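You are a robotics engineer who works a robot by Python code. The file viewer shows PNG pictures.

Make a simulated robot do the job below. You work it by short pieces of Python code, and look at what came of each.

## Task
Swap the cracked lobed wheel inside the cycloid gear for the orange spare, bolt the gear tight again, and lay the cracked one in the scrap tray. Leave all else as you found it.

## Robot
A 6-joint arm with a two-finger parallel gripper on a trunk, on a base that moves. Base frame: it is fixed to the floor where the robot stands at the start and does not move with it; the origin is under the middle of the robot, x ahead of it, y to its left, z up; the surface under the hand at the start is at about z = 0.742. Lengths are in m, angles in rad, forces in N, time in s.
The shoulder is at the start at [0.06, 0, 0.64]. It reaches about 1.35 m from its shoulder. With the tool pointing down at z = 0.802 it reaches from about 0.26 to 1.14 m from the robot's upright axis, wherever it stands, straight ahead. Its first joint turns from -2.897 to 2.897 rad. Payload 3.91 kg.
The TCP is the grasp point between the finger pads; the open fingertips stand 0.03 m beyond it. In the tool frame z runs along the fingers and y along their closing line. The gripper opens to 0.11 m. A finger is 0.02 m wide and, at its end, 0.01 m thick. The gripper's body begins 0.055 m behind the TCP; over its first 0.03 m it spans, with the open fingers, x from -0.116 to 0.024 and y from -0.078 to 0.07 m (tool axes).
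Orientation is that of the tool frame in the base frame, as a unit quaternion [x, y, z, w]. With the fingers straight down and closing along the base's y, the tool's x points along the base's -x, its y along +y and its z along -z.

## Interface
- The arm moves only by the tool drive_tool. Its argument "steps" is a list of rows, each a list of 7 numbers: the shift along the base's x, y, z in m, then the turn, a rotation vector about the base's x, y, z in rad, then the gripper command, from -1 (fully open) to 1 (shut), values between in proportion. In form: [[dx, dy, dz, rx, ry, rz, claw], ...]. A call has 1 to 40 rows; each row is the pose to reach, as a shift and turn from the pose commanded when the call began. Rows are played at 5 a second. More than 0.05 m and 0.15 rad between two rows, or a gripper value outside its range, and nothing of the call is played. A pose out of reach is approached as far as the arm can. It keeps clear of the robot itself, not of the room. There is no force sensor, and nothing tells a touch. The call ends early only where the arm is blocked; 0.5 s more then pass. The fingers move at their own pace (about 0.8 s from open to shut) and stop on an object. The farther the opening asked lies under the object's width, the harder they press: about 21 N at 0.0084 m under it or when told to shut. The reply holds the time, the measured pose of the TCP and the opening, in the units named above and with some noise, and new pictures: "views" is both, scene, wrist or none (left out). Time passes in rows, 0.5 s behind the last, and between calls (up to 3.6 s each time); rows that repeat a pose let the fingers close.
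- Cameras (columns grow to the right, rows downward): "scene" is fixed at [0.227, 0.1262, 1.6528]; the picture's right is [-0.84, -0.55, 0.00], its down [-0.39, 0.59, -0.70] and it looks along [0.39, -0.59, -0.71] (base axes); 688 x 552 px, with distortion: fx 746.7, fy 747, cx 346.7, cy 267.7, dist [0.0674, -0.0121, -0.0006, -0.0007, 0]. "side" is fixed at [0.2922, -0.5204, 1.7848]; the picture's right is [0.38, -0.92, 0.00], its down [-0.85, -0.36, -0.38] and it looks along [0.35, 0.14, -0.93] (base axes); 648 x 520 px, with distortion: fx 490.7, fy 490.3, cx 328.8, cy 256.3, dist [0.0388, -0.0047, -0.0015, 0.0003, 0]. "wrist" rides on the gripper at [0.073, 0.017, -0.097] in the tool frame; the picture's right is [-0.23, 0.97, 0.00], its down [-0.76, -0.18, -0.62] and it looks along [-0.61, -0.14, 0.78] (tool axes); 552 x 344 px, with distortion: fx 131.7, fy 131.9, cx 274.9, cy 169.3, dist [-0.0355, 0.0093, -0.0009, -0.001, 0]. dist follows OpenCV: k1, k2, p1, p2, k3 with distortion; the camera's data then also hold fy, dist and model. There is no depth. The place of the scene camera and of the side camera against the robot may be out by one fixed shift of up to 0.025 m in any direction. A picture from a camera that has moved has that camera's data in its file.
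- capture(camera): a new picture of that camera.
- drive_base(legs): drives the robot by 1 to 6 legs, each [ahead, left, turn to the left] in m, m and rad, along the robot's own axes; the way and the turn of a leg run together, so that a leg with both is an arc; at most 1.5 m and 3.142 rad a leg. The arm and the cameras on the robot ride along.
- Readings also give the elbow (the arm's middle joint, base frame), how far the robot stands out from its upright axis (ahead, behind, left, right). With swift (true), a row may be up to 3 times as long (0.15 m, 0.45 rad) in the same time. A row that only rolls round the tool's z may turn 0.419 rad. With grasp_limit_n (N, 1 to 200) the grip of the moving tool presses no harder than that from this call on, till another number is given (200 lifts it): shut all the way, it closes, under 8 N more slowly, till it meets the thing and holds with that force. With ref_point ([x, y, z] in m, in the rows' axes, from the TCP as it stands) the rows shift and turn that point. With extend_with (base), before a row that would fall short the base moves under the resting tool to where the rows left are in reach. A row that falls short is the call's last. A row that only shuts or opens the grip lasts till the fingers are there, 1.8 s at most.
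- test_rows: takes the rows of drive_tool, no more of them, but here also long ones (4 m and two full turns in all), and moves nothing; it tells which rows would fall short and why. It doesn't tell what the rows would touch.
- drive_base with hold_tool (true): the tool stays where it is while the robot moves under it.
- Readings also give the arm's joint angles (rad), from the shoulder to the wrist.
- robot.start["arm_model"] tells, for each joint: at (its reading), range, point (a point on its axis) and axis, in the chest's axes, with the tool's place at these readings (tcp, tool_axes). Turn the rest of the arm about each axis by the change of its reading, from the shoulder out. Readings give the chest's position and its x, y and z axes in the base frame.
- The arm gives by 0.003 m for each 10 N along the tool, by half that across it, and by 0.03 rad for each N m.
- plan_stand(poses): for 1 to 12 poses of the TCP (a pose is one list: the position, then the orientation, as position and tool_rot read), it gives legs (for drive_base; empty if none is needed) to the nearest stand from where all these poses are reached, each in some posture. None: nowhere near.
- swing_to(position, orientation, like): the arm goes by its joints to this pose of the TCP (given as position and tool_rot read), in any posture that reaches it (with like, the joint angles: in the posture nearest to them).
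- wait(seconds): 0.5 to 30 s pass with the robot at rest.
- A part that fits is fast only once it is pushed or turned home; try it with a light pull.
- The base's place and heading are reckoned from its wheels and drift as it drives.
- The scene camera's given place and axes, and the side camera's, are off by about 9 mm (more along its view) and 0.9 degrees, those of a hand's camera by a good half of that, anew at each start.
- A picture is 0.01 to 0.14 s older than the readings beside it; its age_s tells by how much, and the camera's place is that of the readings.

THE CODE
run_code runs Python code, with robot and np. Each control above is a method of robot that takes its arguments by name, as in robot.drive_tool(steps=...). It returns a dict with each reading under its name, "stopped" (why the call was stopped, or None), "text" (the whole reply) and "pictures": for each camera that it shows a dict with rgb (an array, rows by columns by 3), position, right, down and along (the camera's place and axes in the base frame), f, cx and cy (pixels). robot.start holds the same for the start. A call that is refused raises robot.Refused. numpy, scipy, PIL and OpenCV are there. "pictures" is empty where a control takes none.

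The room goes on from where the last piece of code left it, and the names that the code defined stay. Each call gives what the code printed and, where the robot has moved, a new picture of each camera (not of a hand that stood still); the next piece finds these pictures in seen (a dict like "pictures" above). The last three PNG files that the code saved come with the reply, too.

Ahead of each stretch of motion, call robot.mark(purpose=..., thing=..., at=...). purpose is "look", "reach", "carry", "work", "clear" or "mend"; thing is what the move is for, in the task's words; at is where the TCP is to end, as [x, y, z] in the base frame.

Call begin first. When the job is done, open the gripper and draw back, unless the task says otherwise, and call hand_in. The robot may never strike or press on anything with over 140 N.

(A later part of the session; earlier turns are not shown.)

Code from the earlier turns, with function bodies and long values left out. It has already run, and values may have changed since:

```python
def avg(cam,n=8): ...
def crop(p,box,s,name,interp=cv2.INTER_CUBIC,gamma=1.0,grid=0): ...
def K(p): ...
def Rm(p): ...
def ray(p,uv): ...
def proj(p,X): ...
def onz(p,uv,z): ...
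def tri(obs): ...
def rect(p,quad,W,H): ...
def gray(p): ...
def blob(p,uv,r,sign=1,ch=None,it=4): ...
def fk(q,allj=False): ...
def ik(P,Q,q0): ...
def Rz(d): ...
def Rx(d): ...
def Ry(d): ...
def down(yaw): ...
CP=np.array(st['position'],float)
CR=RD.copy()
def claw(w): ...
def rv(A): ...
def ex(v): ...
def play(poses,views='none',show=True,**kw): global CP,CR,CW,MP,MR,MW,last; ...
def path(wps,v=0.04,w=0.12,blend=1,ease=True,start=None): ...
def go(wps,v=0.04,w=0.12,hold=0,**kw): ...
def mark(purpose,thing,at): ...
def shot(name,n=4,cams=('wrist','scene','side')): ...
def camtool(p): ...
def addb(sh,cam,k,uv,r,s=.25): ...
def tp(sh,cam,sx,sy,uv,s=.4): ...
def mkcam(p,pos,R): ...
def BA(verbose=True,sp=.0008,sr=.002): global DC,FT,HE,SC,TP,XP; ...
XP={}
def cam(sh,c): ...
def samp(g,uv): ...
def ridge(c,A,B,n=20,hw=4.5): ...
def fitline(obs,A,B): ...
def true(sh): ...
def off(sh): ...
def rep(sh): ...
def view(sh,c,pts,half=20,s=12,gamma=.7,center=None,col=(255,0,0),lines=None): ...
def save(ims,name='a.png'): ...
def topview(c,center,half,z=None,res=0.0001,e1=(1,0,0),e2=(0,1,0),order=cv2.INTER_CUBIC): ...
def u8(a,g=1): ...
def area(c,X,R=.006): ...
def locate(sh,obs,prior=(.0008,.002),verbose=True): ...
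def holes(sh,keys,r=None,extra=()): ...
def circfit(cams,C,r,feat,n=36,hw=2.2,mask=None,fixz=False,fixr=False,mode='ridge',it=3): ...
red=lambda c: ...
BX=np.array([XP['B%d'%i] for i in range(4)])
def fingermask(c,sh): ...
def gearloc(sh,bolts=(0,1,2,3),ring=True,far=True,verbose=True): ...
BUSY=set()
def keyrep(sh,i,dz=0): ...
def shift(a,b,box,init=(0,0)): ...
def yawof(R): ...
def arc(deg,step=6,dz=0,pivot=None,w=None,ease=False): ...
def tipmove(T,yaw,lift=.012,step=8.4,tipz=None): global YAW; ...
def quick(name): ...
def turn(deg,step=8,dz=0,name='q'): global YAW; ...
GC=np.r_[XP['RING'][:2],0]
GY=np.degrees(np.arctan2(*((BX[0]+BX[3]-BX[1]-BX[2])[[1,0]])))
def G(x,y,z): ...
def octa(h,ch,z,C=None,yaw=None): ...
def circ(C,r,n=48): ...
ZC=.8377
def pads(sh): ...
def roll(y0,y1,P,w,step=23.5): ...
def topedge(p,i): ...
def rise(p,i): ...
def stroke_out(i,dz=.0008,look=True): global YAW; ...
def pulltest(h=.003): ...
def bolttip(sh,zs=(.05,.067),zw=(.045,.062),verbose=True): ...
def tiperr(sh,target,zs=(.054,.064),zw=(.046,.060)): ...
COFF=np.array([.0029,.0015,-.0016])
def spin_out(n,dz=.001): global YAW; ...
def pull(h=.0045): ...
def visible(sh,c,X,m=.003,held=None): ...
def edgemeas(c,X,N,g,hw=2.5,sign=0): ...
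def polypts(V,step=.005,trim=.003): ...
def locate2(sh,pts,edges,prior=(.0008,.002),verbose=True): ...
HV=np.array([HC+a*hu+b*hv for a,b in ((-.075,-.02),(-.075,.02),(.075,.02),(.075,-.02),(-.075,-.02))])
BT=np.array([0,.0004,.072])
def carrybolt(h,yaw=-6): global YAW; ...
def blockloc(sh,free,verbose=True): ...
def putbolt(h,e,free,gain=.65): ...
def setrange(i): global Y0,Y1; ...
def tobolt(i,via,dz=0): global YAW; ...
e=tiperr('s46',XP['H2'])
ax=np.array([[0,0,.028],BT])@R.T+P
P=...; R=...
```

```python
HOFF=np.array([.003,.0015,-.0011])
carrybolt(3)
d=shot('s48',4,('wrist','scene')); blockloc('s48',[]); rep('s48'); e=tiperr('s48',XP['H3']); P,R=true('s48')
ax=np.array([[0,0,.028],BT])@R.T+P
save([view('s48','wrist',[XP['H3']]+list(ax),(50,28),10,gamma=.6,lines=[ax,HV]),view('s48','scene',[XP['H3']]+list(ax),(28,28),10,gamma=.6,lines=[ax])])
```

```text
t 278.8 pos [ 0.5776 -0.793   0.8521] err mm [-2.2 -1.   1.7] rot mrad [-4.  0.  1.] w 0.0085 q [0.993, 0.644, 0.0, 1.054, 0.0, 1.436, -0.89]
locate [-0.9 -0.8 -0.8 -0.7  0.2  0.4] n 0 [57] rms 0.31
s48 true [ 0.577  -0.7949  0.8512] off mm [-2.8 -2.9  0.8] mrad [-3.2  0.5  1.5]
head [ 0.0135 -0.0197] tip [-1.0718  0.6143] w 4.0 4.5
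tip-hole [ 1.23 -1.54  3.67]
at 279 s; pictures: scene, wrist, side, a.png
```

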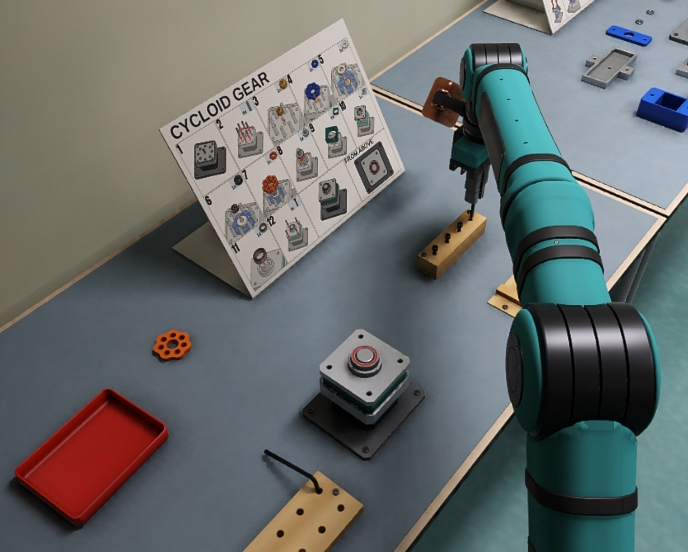

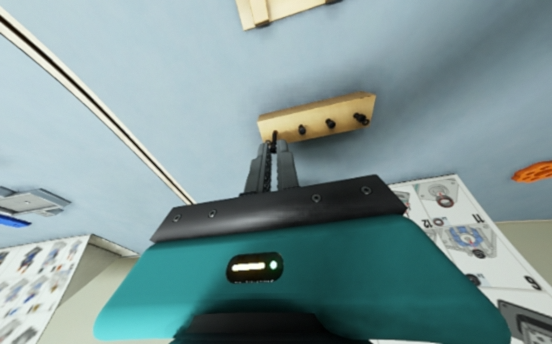

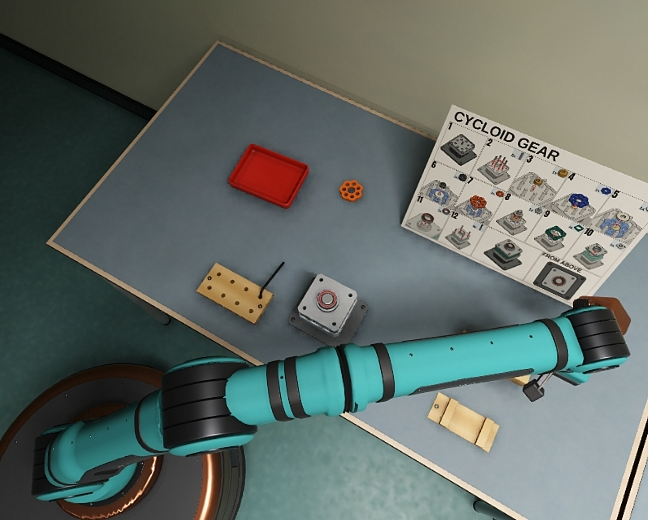

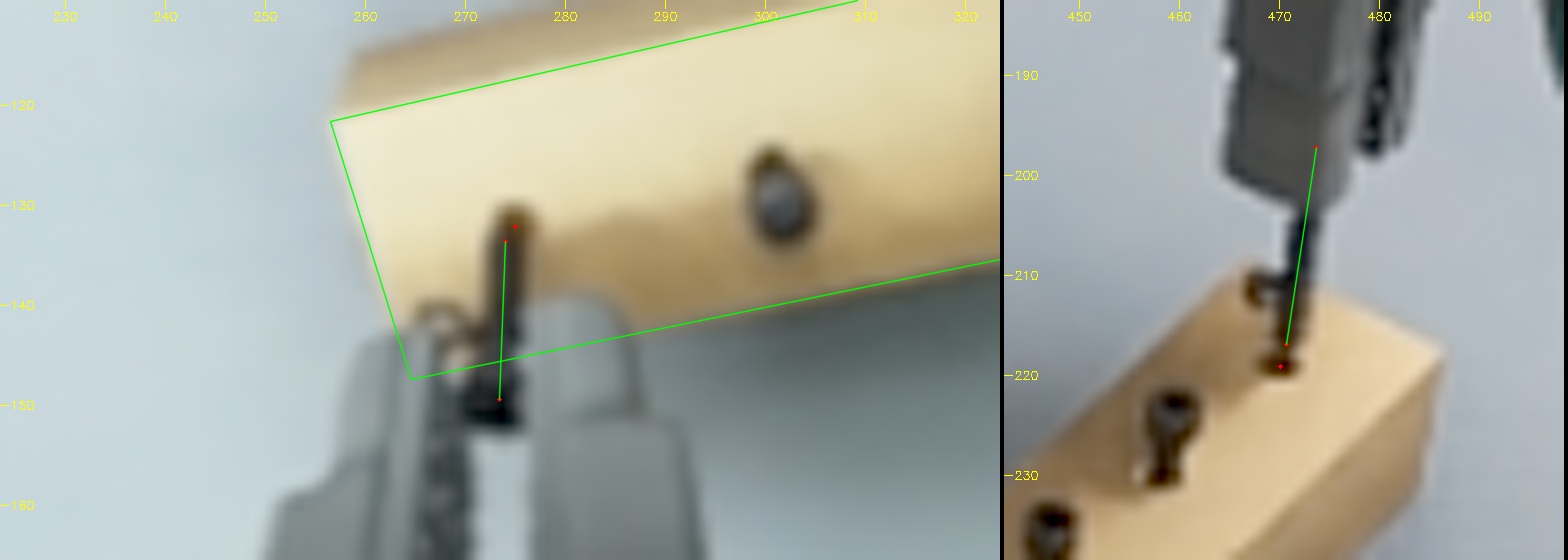

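```python
e=np.array([-.0002,-.0014,.0037])
if putbolt(3,e,[]):
    tg=np.r_[GC[:2],.8308+.0298]; Q=down(GY)
    mark('reach','cover of the gear',tg)
    go([(CP+[0,0,.03],CR,.02,.012),([.57,-.68,.89],Q,.06),(tg+COFF+[0,-.05,.06],Q,.105),(tg+COFF+[0,0,.035],Q,.108,.025),(tg+COFF+[0,0,.012],Q,.108,.015)],hold=1); YAW=GY
    d=shot('s49',4); gearloc('s49',bolts=(),verbose=True); rep('s49'); P,R=true('s49'); print('tips - centre',((P+R[:,2]*.03-G(0,0,ZC))*1e3).round(1))
    save([view('s49','wrist',[XP['RING']],(75,50),8,lines=pads('s49')+[octa(.0457,.006,ZC)],gamma=.7),view('s49','scene',[XP['RING']],(60,50),6,gamma=.6)])
```

```text
t 280.2 pos [ 0.5774 -0.7912  0.8432] err mm [-2.5 -0.1  0.5] rot mrad [-4.  0.  1.] w 0.0085 q [0.993, 0.641, 0.0, 1.075, 0.0, 1.419, -0.888]
q true [ 0.5764 -0.7929  0.8437] off mm [-3.5 -1.9  1. ] mrad [-2.2 -1.7  0.8]
tip depth -3.8
t 281.6 pos [ 0.5785 -0.7913  0.8205] err mm [-1.4 -0.2  1.5] rot mrad [-4.  0.  1.] w 0.0085 q [0.991, 0.644, 0.0, 1.112, -0.002, 1.377, -0.888]
t 286.1 pos [ 0.5414 -0.3917  0.8717] err mm [-1.9 -0.8  0.7] rot mrad [-2.  6.  4.] w 0.1056 q [0.684, 0.072, 0.0, 1.855, -0.003, 1.213, -0.574]
['P1', 'P2', 'P3', 'P4', 'P5', 'RING']
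locate [-0.5 -0.1  0.9  1.4  0.4 -1.2] res [[0.0, 0.0], [0.2, 0.1], [-0.2, 0.0], [0.3, 0.0], [0.1, -0.1], [-0.1, -0.0]]
s49 true [ 0.5397 -0.3936  0.873 ] off mm [-3.6 -2.6  2. ] mrad [-0.8  1.5  1.3]
tips - centre [-0.7 -1.1  5.3]
at 286 s; pictures: scene, wrist, side, b.png, a.png
```

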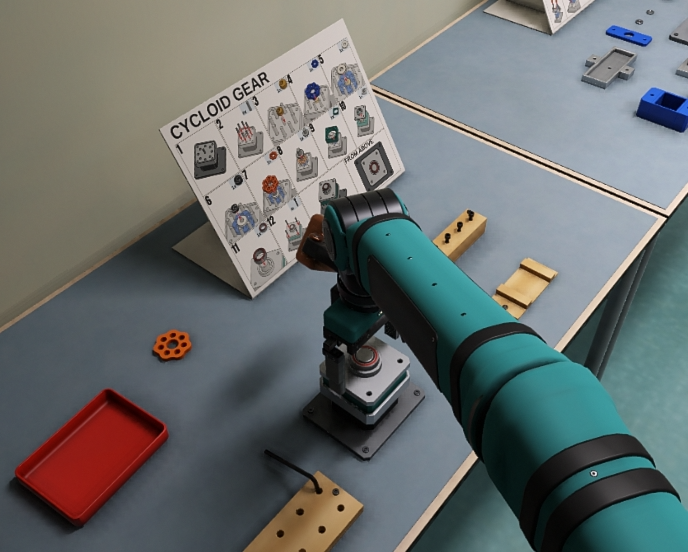

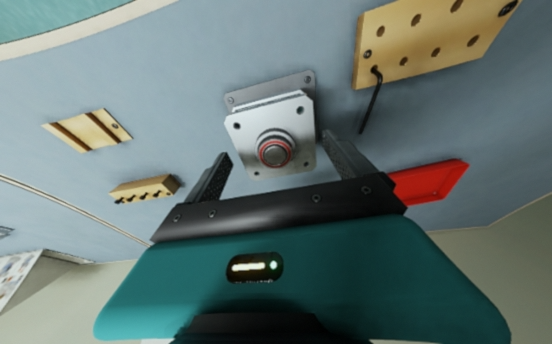

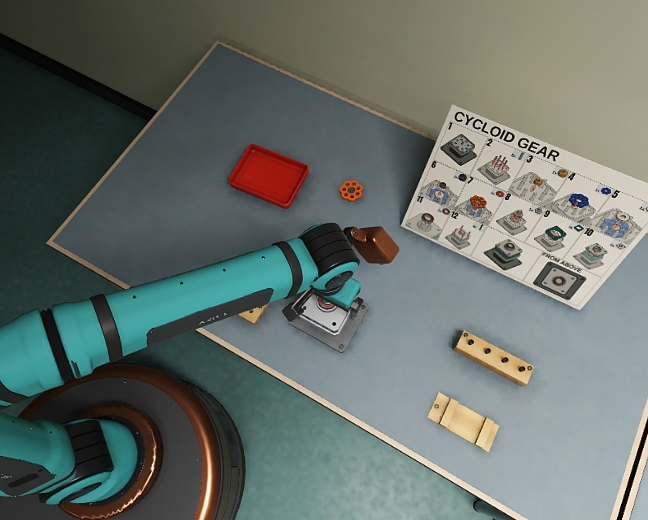

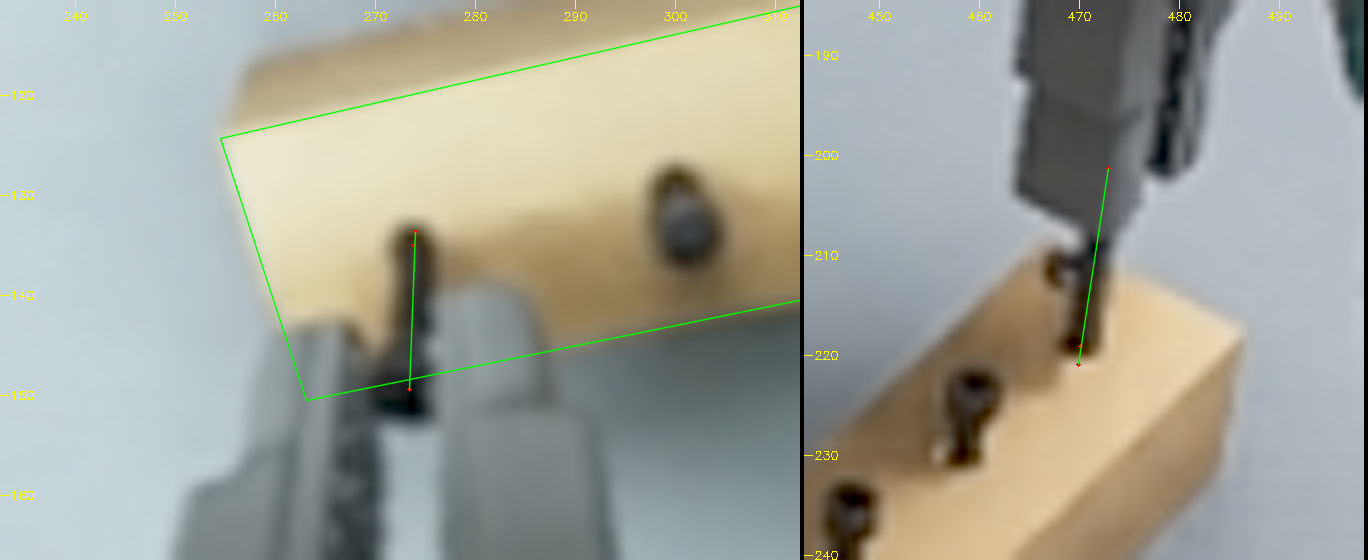

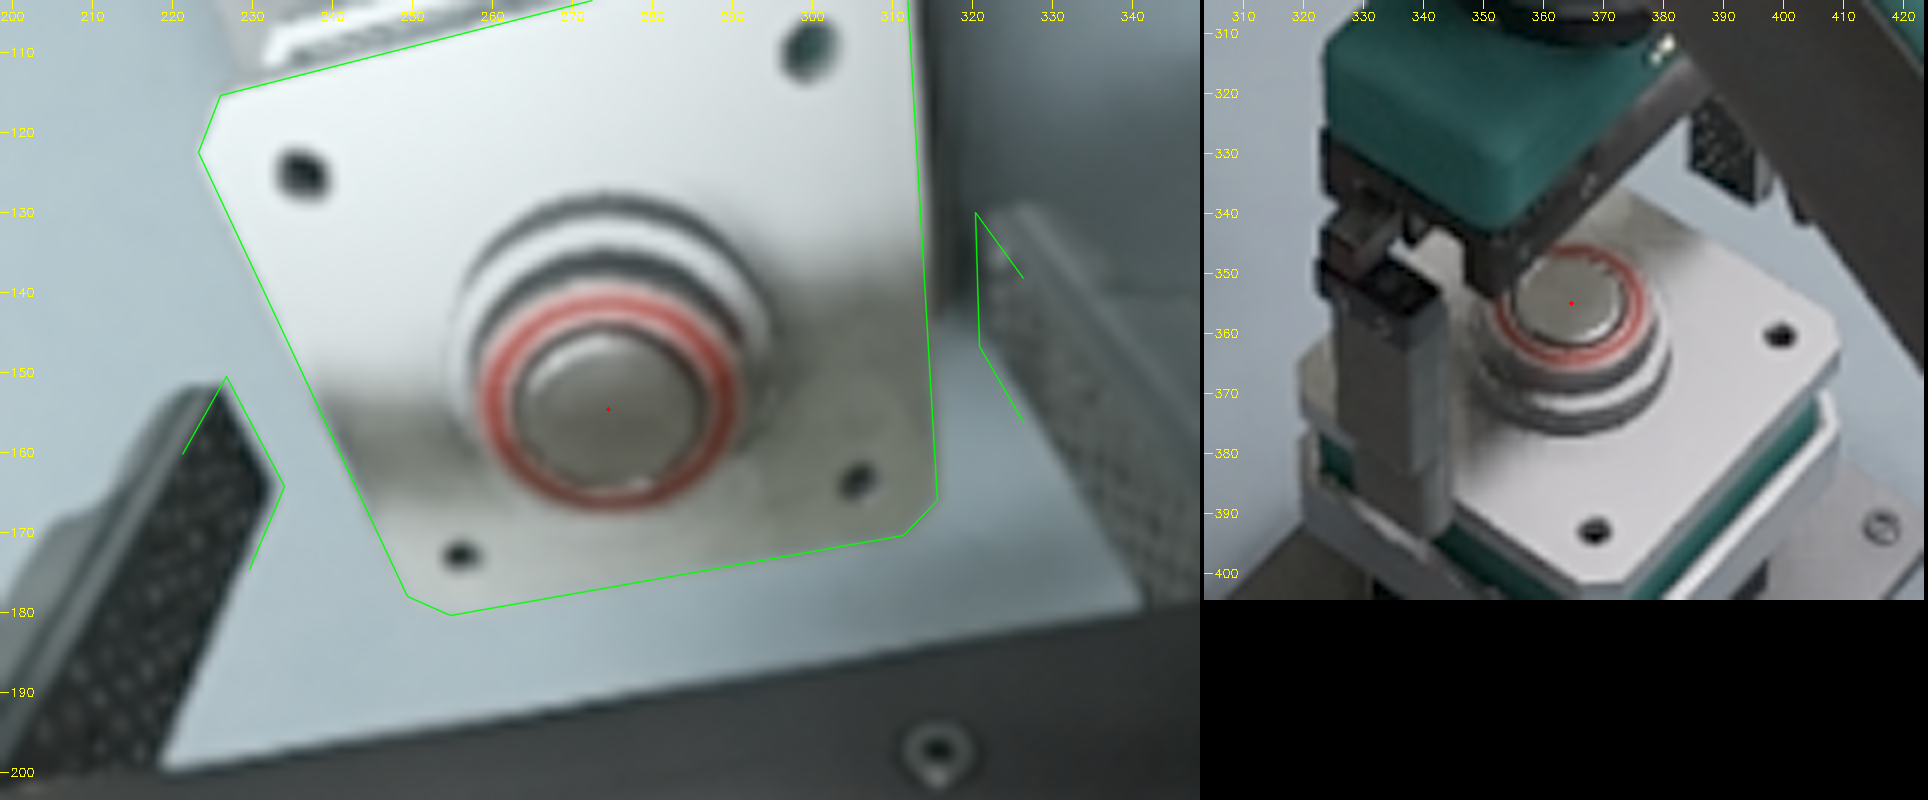

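```python
go([(CP+[.0004,.0007,-.0118],CR,.1,.005)])
play([(CP,CR,.075),(CP,CR,.075)])
d=shot('c0',4); gearloc('c0',bolts=(),verbose=True); rep('c0'); COVPICK=(CP.copy(),CR.copy())
mark('carry','cover of the gear',[.50,-.56,.772])
play([(CP+[0,0,z],CR,.075) for z in (.001,.003,.005,.006)])
d=shot('c1',4); rep('c1')
save([view(k,'wrist',[],(50,45),7,center=(272,140),gamma=.7) for k in ('c0','c1')]+[view('c1','scene',[XP['RING']],(45,52),6,center=(375,380),gamma=.6)])
```

```text
t 287.3 pos [ 0.5428 -0.3922  0.8606] err mm [-0.9 -2.   1.4] rot mrad [0. 6. 4.] w 0.1008 q [0.682, 0.08, 0.0, 1.869, -0.002, 1.192, -0.572]
t 288.0 pos [ 0.5423 -0.391   0.8591] err mm [-1.4 -0.8 -0.1] rot mrad [-2.  8.  4.] w 0.0919 q [0.682, 0.079, 0.0, 1.871, -0.003, 1.192, -0.572]
['P1', 'P2', 'P3', 'P4', 'P5', 'RING']
locate [-0.3 -0.   0.   0.3 -0.  -0.7] res [[0.1, -0.1], [0.2, -0.1], [-0.2, 0.0], [0.1, 0.3], [0.1, -0.0], [-0.0, -0.0]]
c0 true [ 0.5407 -0.3926  0.8606] off mm [-3.  -2.3  1.4] mrad [-1.9  5.5 -0.3]
t 289.4 pos [ 0.5425 -0.3919  0.866 ] err mm [-1.2 -1.7  0.8] rot mrad [0. 8. 4.] w 0.0919 q [0.682, 0.075, 0.0, 1.862, -0.002, 1.204, -0.572]
c1 true [ 0.5405 -0.3926  0.8662] off mm [-3.2 -2.3  1. ] mrad [ 0.8  5.  -0.3]
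at 289 s; pictures: scene, wrist, side, a.png
```

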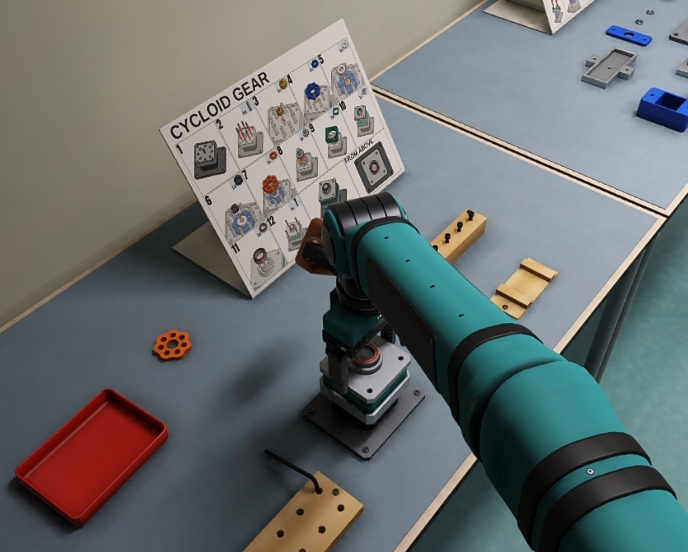

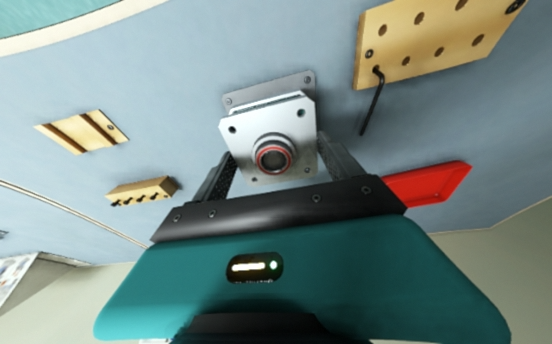

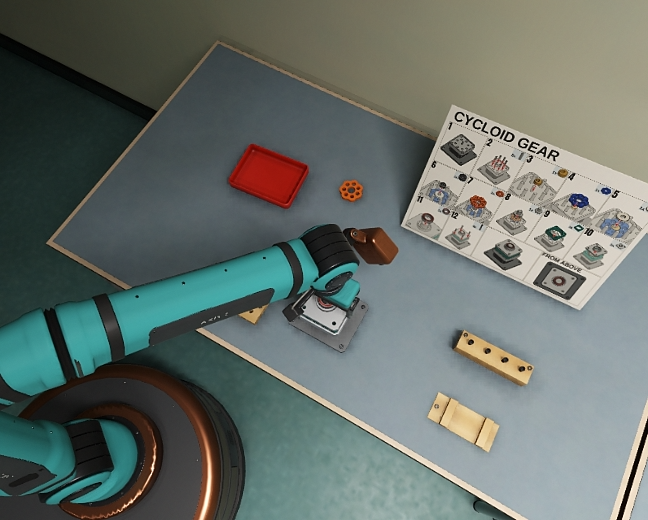

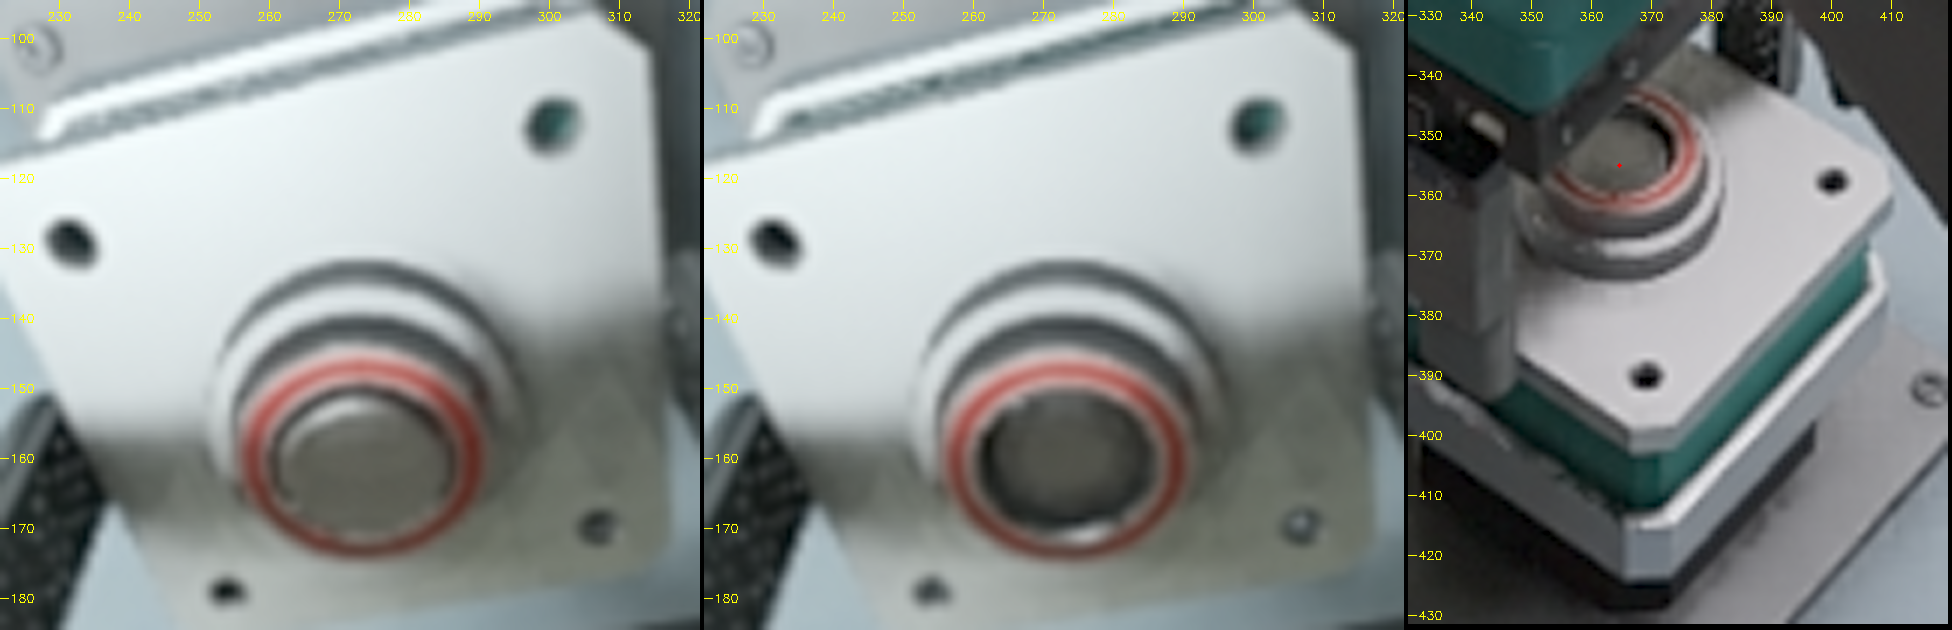

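```python
print(XP['Hc0b'],XP['Kc0'],XP['BL'],XP['BR'])
P0=CP.copy()
go([(P0+[0,0,.036],CR,.075,.007)])
d=shot('c2',4)
COVT=np.array([.505,-.562,.7729])
go([(P0+[-.01,-.06,.04],CR,.075,.03),(COVT+COFF+[0,.01,.10],CR,.075,.035),(COVT+COFF+[0,0,.03],CR,.075,.03),(COVT+COFF+[0,0,.006],CR,.075,.012)])
d=shot('c3',6); rep('c3'); P,R=true('c3')
L=[octa(.0457,.006,P[2]-.0229,P),octa(.0457,.006,P[2]-.0309,P)]
save([view('c3','scene',[P],(50,50),8,center=proj(SC,P-[0,0,.03])[0],gamma=.6,lines=L),view('c3','scene',[],(50,50),9,center=(364,380),gamma=.7)])
save([view('c3','side',[],(36,36),14,center=(327,305),gamma=.7)],'b.png')
```

```text
[ 0.5717 -0.6627  0.7424] [ 0.4788 -0.6622  0.7441] [ 0.7989 -0.4636  0.7463] [ 0.7579 -0.8847  0.7455]
t 291.2 pos [ 0.5413 -0.3905  0.9025] err mm [-2.4 -0.3  1.3] rot mrad [0. 8. 4.] w 0.0919 q [0.682, 0.059, 0.0, 1.813, -0.002, 1.269, -0.572]
t 293.9 pos [ 0.5051 -0.5609  0.7781] err mm [-2.8 -0.4  0.8] rot mrad [-2.  4.  2.] w 0.0919 q [0.901, 0.274, 0.0, 1.775, -0.002, 1.089, -0.791]
c3 true [ 0.5052 -0.5615  0.7779] off mm [-2.7 -1.   0.6] mrad [-1.2 -0.   0.3]
at 294 s; pictures: scene, wrist, side, a.png, b.png
```

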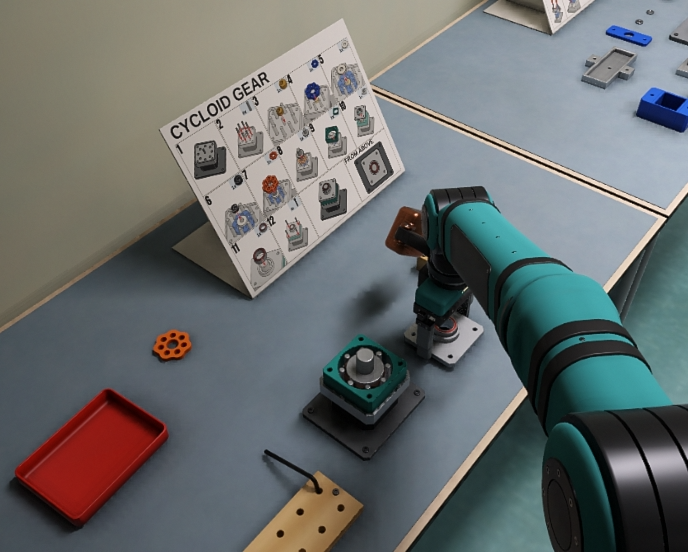

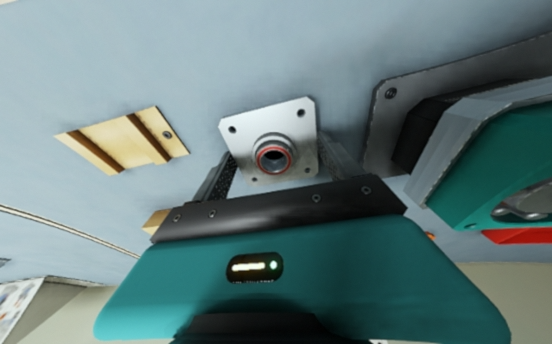

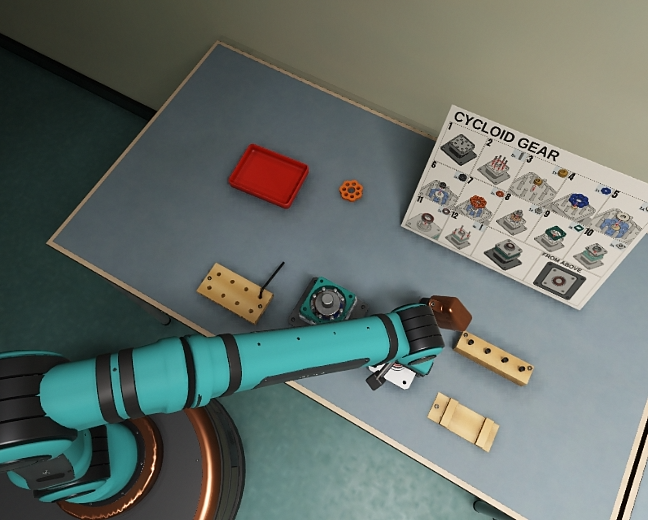

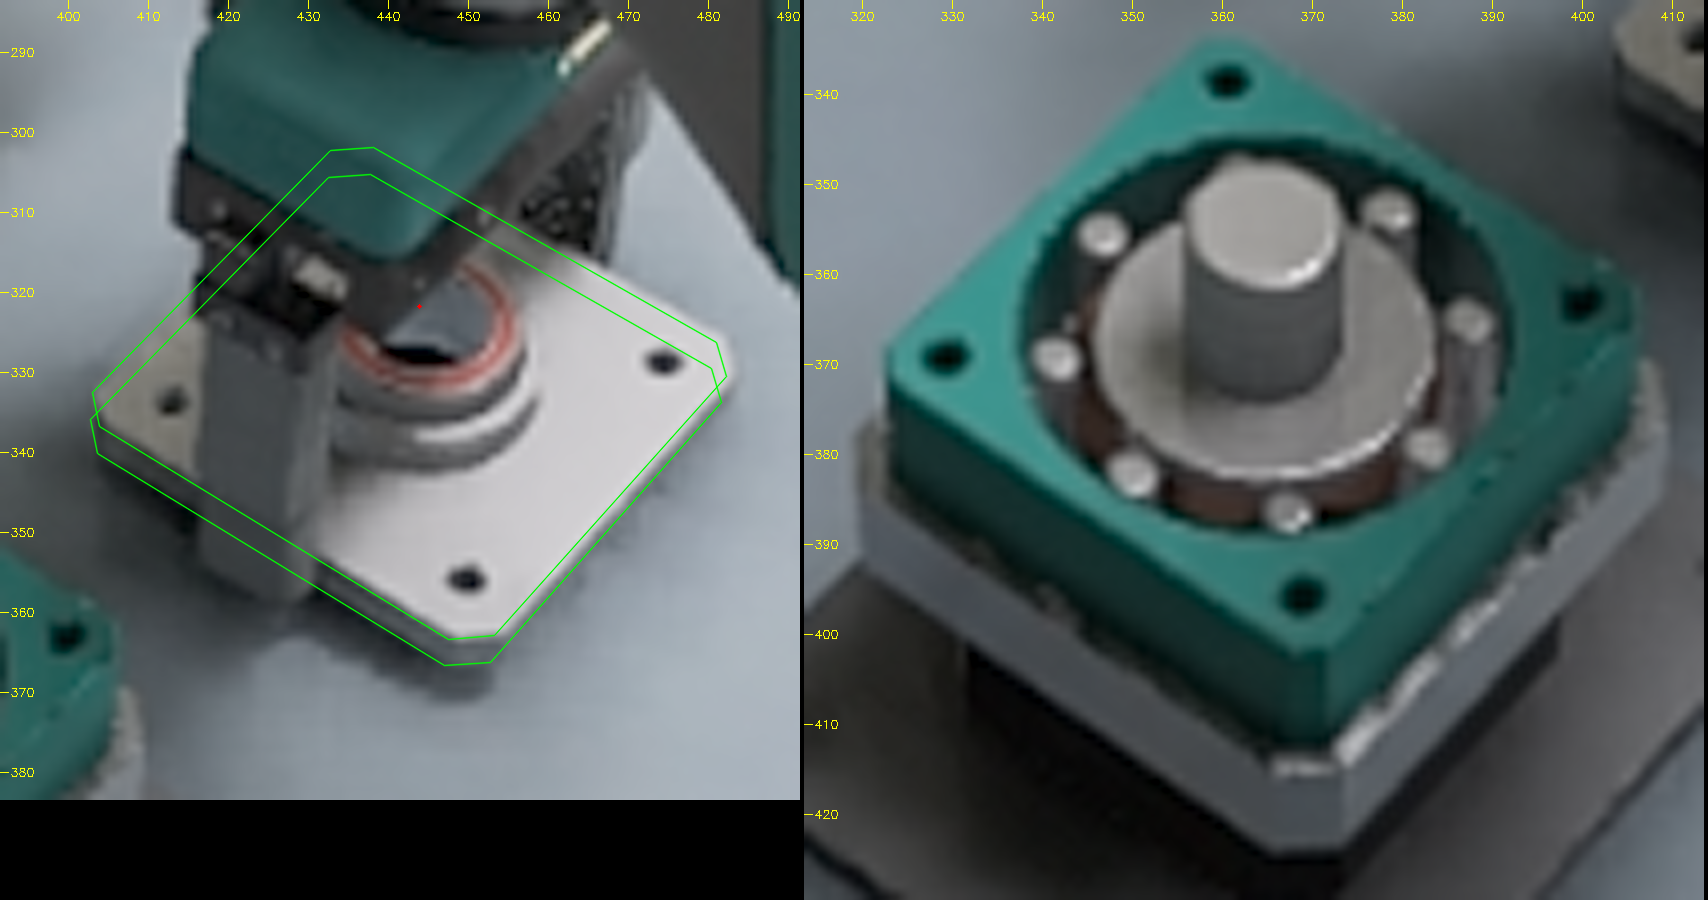

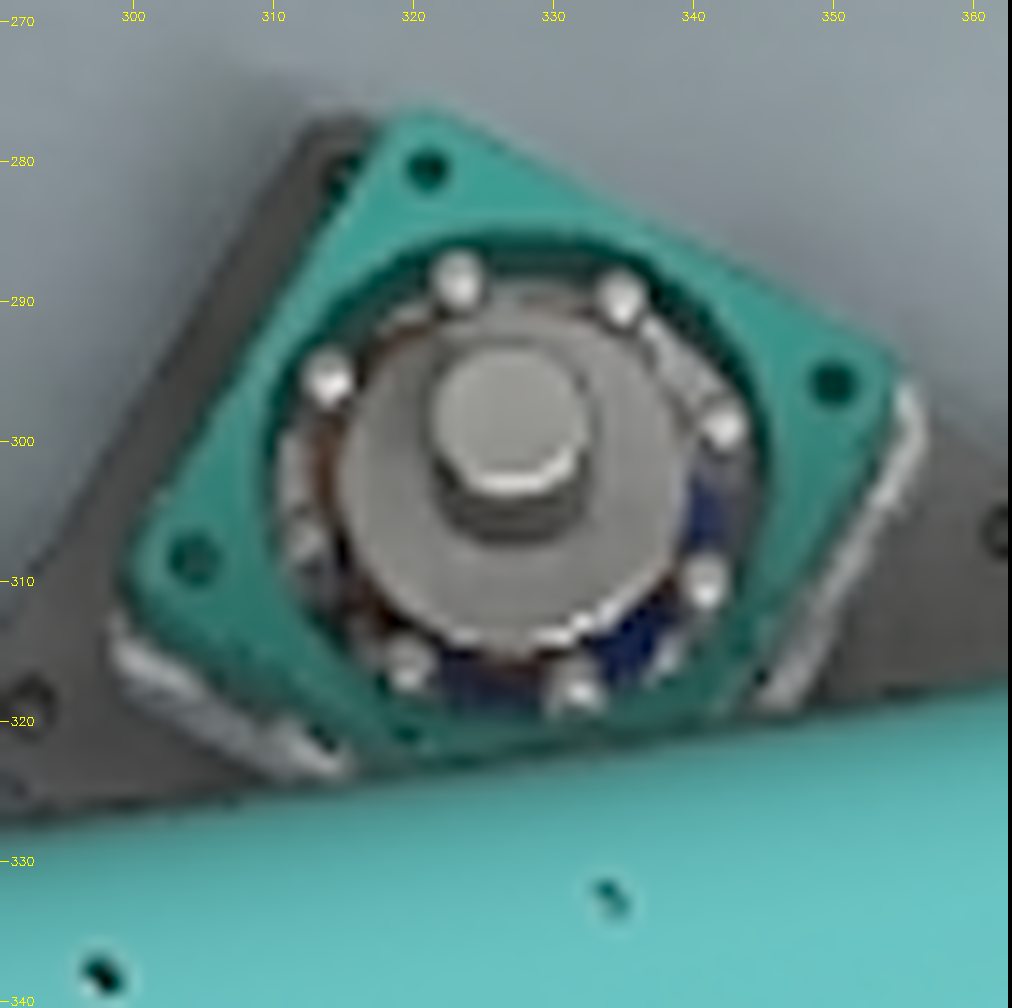

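```python
go([(CP+[0,0,-.0052],CR,.075,.002)])
d=shot('c4',2,('wrist',)); rep('c4'); COVPARK=(CP.copy(),CR.copy())
mark('clear','cover of the gear',CP+[0,0,.05])
play([(CP,CR,.104)])
d=shot('c5',3,('wrist','scene')); rep('c5')
mark('reach','output flange of the gear',G(0,0,.87))
go([(CP+[0,0,.04],CR,.104,.015),([.52,-.54,.89],CR,.09),(G(-.0,-.03,.915)+COFF,CR,.06),(G(0,0,.905)+COFF,CR,.045,.02)],hold=1)
d=shot('f0',8); rep('f0')
save([view('f0','wrist',[],(70,60),9,center=(275,125),gamma=.7),view('f0','scene',[],(45,50),7,center=(364,380),gamma=.7)])
```

```text
t 295.0 pos [ 0.5063 -0.561   0.7728] err mm [-1.6 -0.5  0.7] rot mrad [-2.  4.  2.] w 0.0919 q [0.899, 0.279, 0.0, 1.78, -0.002, 1.08, -0.789]
c4 true [ 0.5049 -0.5609  0.7736] off mm [-3.  -0.4  1.5] mrad [-1.6  1.6  0.5]
t 295.5 pos [ 0.5058 -0.5613  0.7733] err mm [-2.1 -0.8  1.2] rot mrad [0. 4. 2.] w 0.1041 q [0.901, 0.279, 0.0, 1.778, -0.002, 1.082, -0.791]
c5 true [ 0.5044 -0.5613  0.7741] off mm [-3.5 -0.8  2. ] mrad [-0.8  2.3  0.6]
t 298.3 pos [ 0.5429 -0.3938  0.9051] err mm [-0.4 -2.9  1.7] rot mrad [-6.  0.  2.] w 0.0452 q [0.682, 0.061, 0.0, 1.808, -0.003, 1.267, -0.574]
f0 true [ 0.542  -0.3936  0.9045] off mm [-1.4 -2.7  1.1] mrad [-4.4 -0.2  1.8]
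at 298 s; pictures: scene, wrist, side, a.png
```

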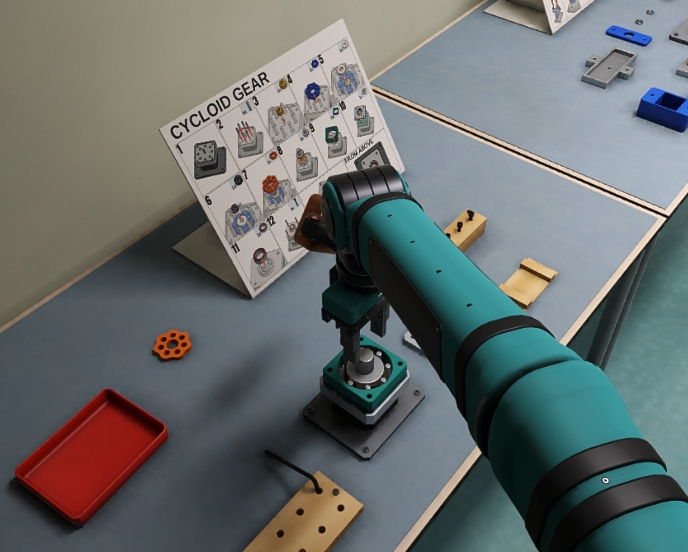

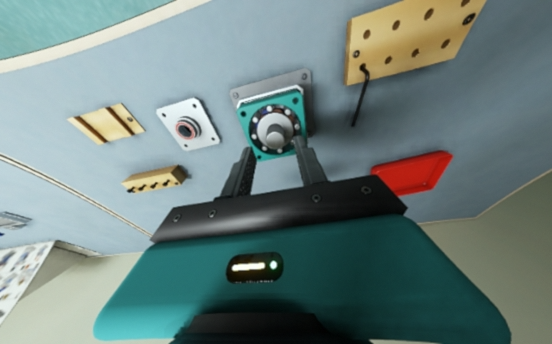

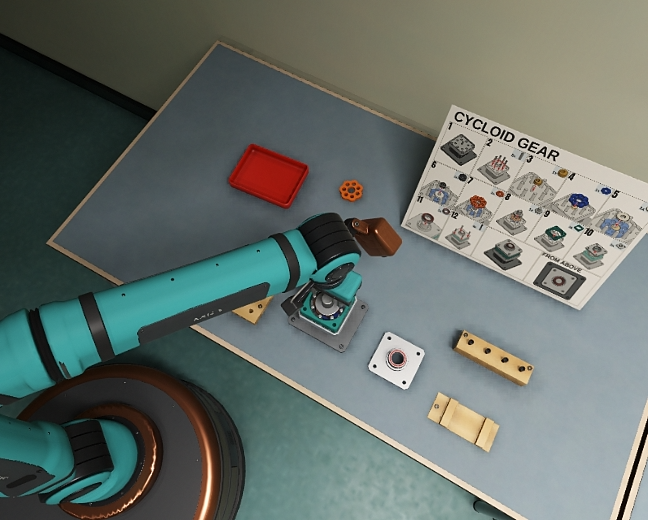

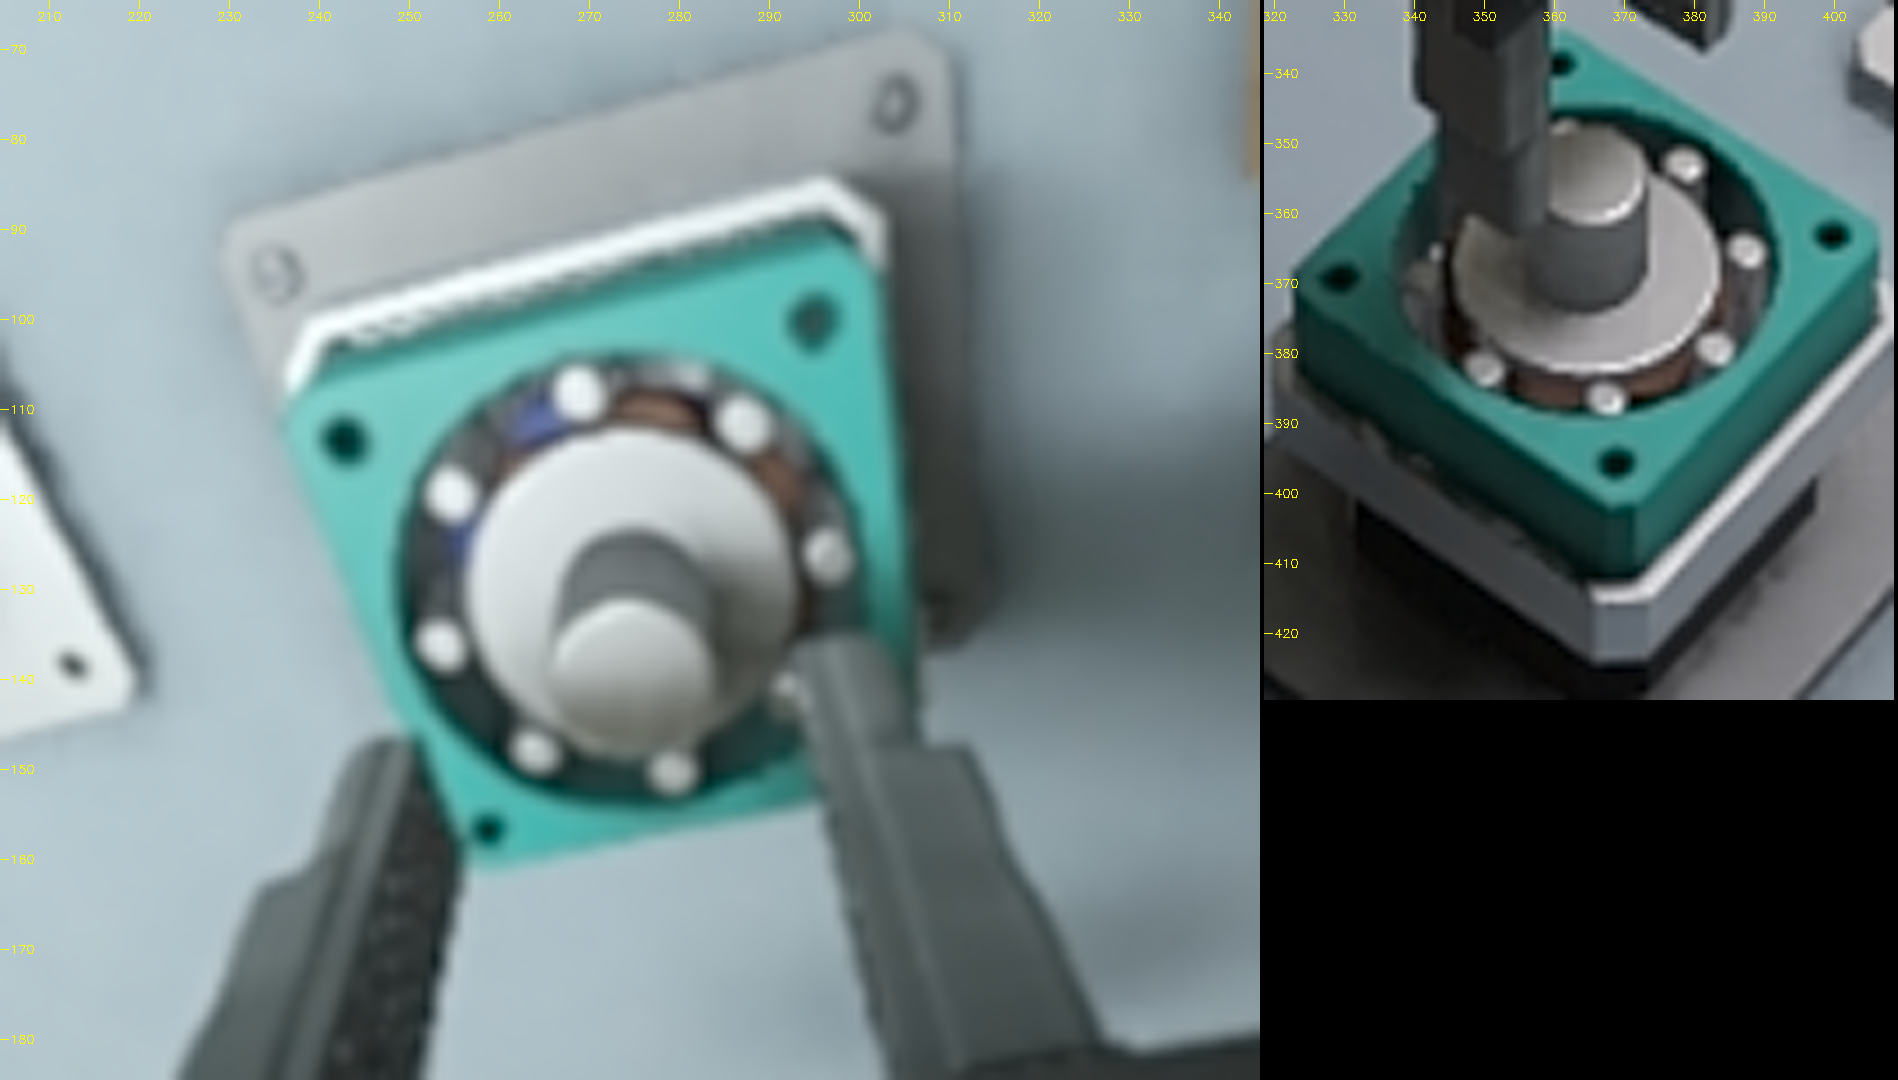

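```python
cs_,cd=cam('c3','scene'),cam('c3','side')
RH=[]
for i,(a,b) in enumerate([((360.5,338.5),(349.9,296)),((400,363),None),((368.9,395.8),(304.3,308.5)),((329.3,369.2),(321,280.5))]):
    a=blob(cs_,a,3.8,ch=1)
    if b is not None:
        X,e=tri([(cs_,a),(cd,blob(cd,b,2.6,ch=1))]); print('ring hole',i,X,e,(X-BX[i])*1e3)
    print('   on 0.8295',(onz(cs_,a,.8295)[0]-BX[i])*1e3)
pins=[((346.7,355.6),(323.3,288.8)),((341.6,369.2),(313.9,295.6)),((350.2,382.2),(312.2,307)),((367.4,386.5),(319.8,316)),((382.9,379.2),(331.8,317.6)),((387.3,365.4),(340.9,310)),((378.6,353),(342.2,298.8))]
for a,b in pins:
    X,e=tri([(cs_,blob(cs_,a,3.6,-1)),(cd,blob(cd,b,2.4,-1))]); v=Rz(-GY)@(X-GC); print(X,e,'r',np.hypot(*v[:2]).round(4),'ang',np.degrees(np.arctan2(v[1],v[0])).round(1))
ZR=.8295
RX=np.array([np.r_[b[:2],ZR] for b in BX])
def ringloc(sh,extra=(),verbose=True,held=None):
    TP.pop(sh,None)
    for it in range(2):
        c=cam(sh,'wrist'); pts=list(extra); nm=[]
        for i,X in enumerate(RX):
            if visible(sh,c,X[None],.005,held)[0]:
                u=proj(c,X)[0]; rp=np.linalg.norm(proj(c,X+.0032*np.array([[1,0,0],[0,1,0],[.7,.7,0],[.7,-.7,0]]))-u,axis=1).max(); pts.append((X,blob(c,u,rp+1.2,ch=1,it=6),.2)); nm.append(i)
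        for k in ['P%d'%i for i in range(8)]:
            X=XP[k]; t=np.linspace(0,1,300)[:,None]; q=(c['position']+(X-c['position'])*t-GC)@Rz(GY)
            if k not in BUSY and visible(sh,c,X[None],.006,held)[0] and not((abs(q[:,0])<.052)&(abs(q[:,1])<.052)&(q[:,2]<.835)).any():
                u=proj(c,X)[0]; rp=np.linalg.norm(proj(c,X+.004*np.array([[1,0,0],[0,1,0],[.7,.7,0],[.7,-.7,0]]))-u,axis=1).max(); pts.append((X,blob(c,u,rp+1.3,it=6),.4)); nm.append(k)
        locate2(sh,pts,[],verbose=verbose and it==1)
    if verbose: print(nm)
ringloc('f0'); rep('f0'); cw=cam('f0','wrist')
C,r_,e=circfit([cs_,cd,cw],G(0,0,.8305),.024,gray,mode='down',hw=2); print('flange',C,r_,e,(C-GC)*1e3)
L=[circ(C,r_),circ(G(0,0,.8565),.0115),circ(G(0,0,ZR),.0365)]
save([view('f0','wrist',[],(36,40),11,center=(275,128),gamma=.7,lines=L),view('c3','scene',[],(36,36),12,center=(364,368),gamma=.7,lines=L)])
```

```text
ring hole 0 [ 0.5701 -0.4296  0.8314] [0.0001, 0.0001] [-0.1121 -0.4071 -9.0553]
   on 0.8295 [  0.8535  -1.7111 -10.9428]
   on 0.8295 [  0.3726  -2.0898 -10.9199]
ring hole 2 [ 0.5104 -0.3557  0.8312] [0.0, 0.0] [-0.401  -0.5538 -9.1737]
   on 0.8295 [  0.2004  -1.5365 -10.8237]
ring hole 3 [ 0.5773 -0.3628  0.8313] [0.0001, 0.0001] [-0.337  -0.2897 -9.0154]
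   on 0.8295 [  0.5755  -1.3983 -10.8442]
[ 0.5573 -0.3776  0.8572] [0.0014, 0.0014] r 0.0224 ang 47.7
[ 0.5478 -0.3629  0.8453] [0.009, 0.009] r 0.0305 ang 82.3
[ 0.533  -0.365   0.8234] [0.0118, 0.0118] r 0.0285 ang 111.4
[ 0.5225 -0.3845  0.8018] [0.0074, 0.0074] r 0.0196 ang 162.4
[ 0.5219 -0.4096  0.7966] [0.0008, 0.0008] r 0.0252 ang -130.8
[ 0.5316 -0.4236  0.8117] [0.0089, 0.0089] r 0.0323 ang -99.5
[ 0.5461 -0.4195  0.8346] [0.0107, 0.0107] r 0.0276 ang -71.9
locate [-0.4  0.3 -0.5  0.5  0.  -1.2] n 8 [] rms 0.41
[1, 2, 'P1', 'P2', 'P3', 'P4', 'P5', 'P6']
f0 true [ 0.5415 -0.3933  0.904 ] off mm [-1.8 -2.3  0.6] mrad [-3.9 -0.2  0.7]
flange [ 0.5398 -0.3919  0.8299] 0.0253394101982183 0.44107210731082497 [ -0.6209   0.5729 829.9334]
at 298 s; pictures: a.png
```

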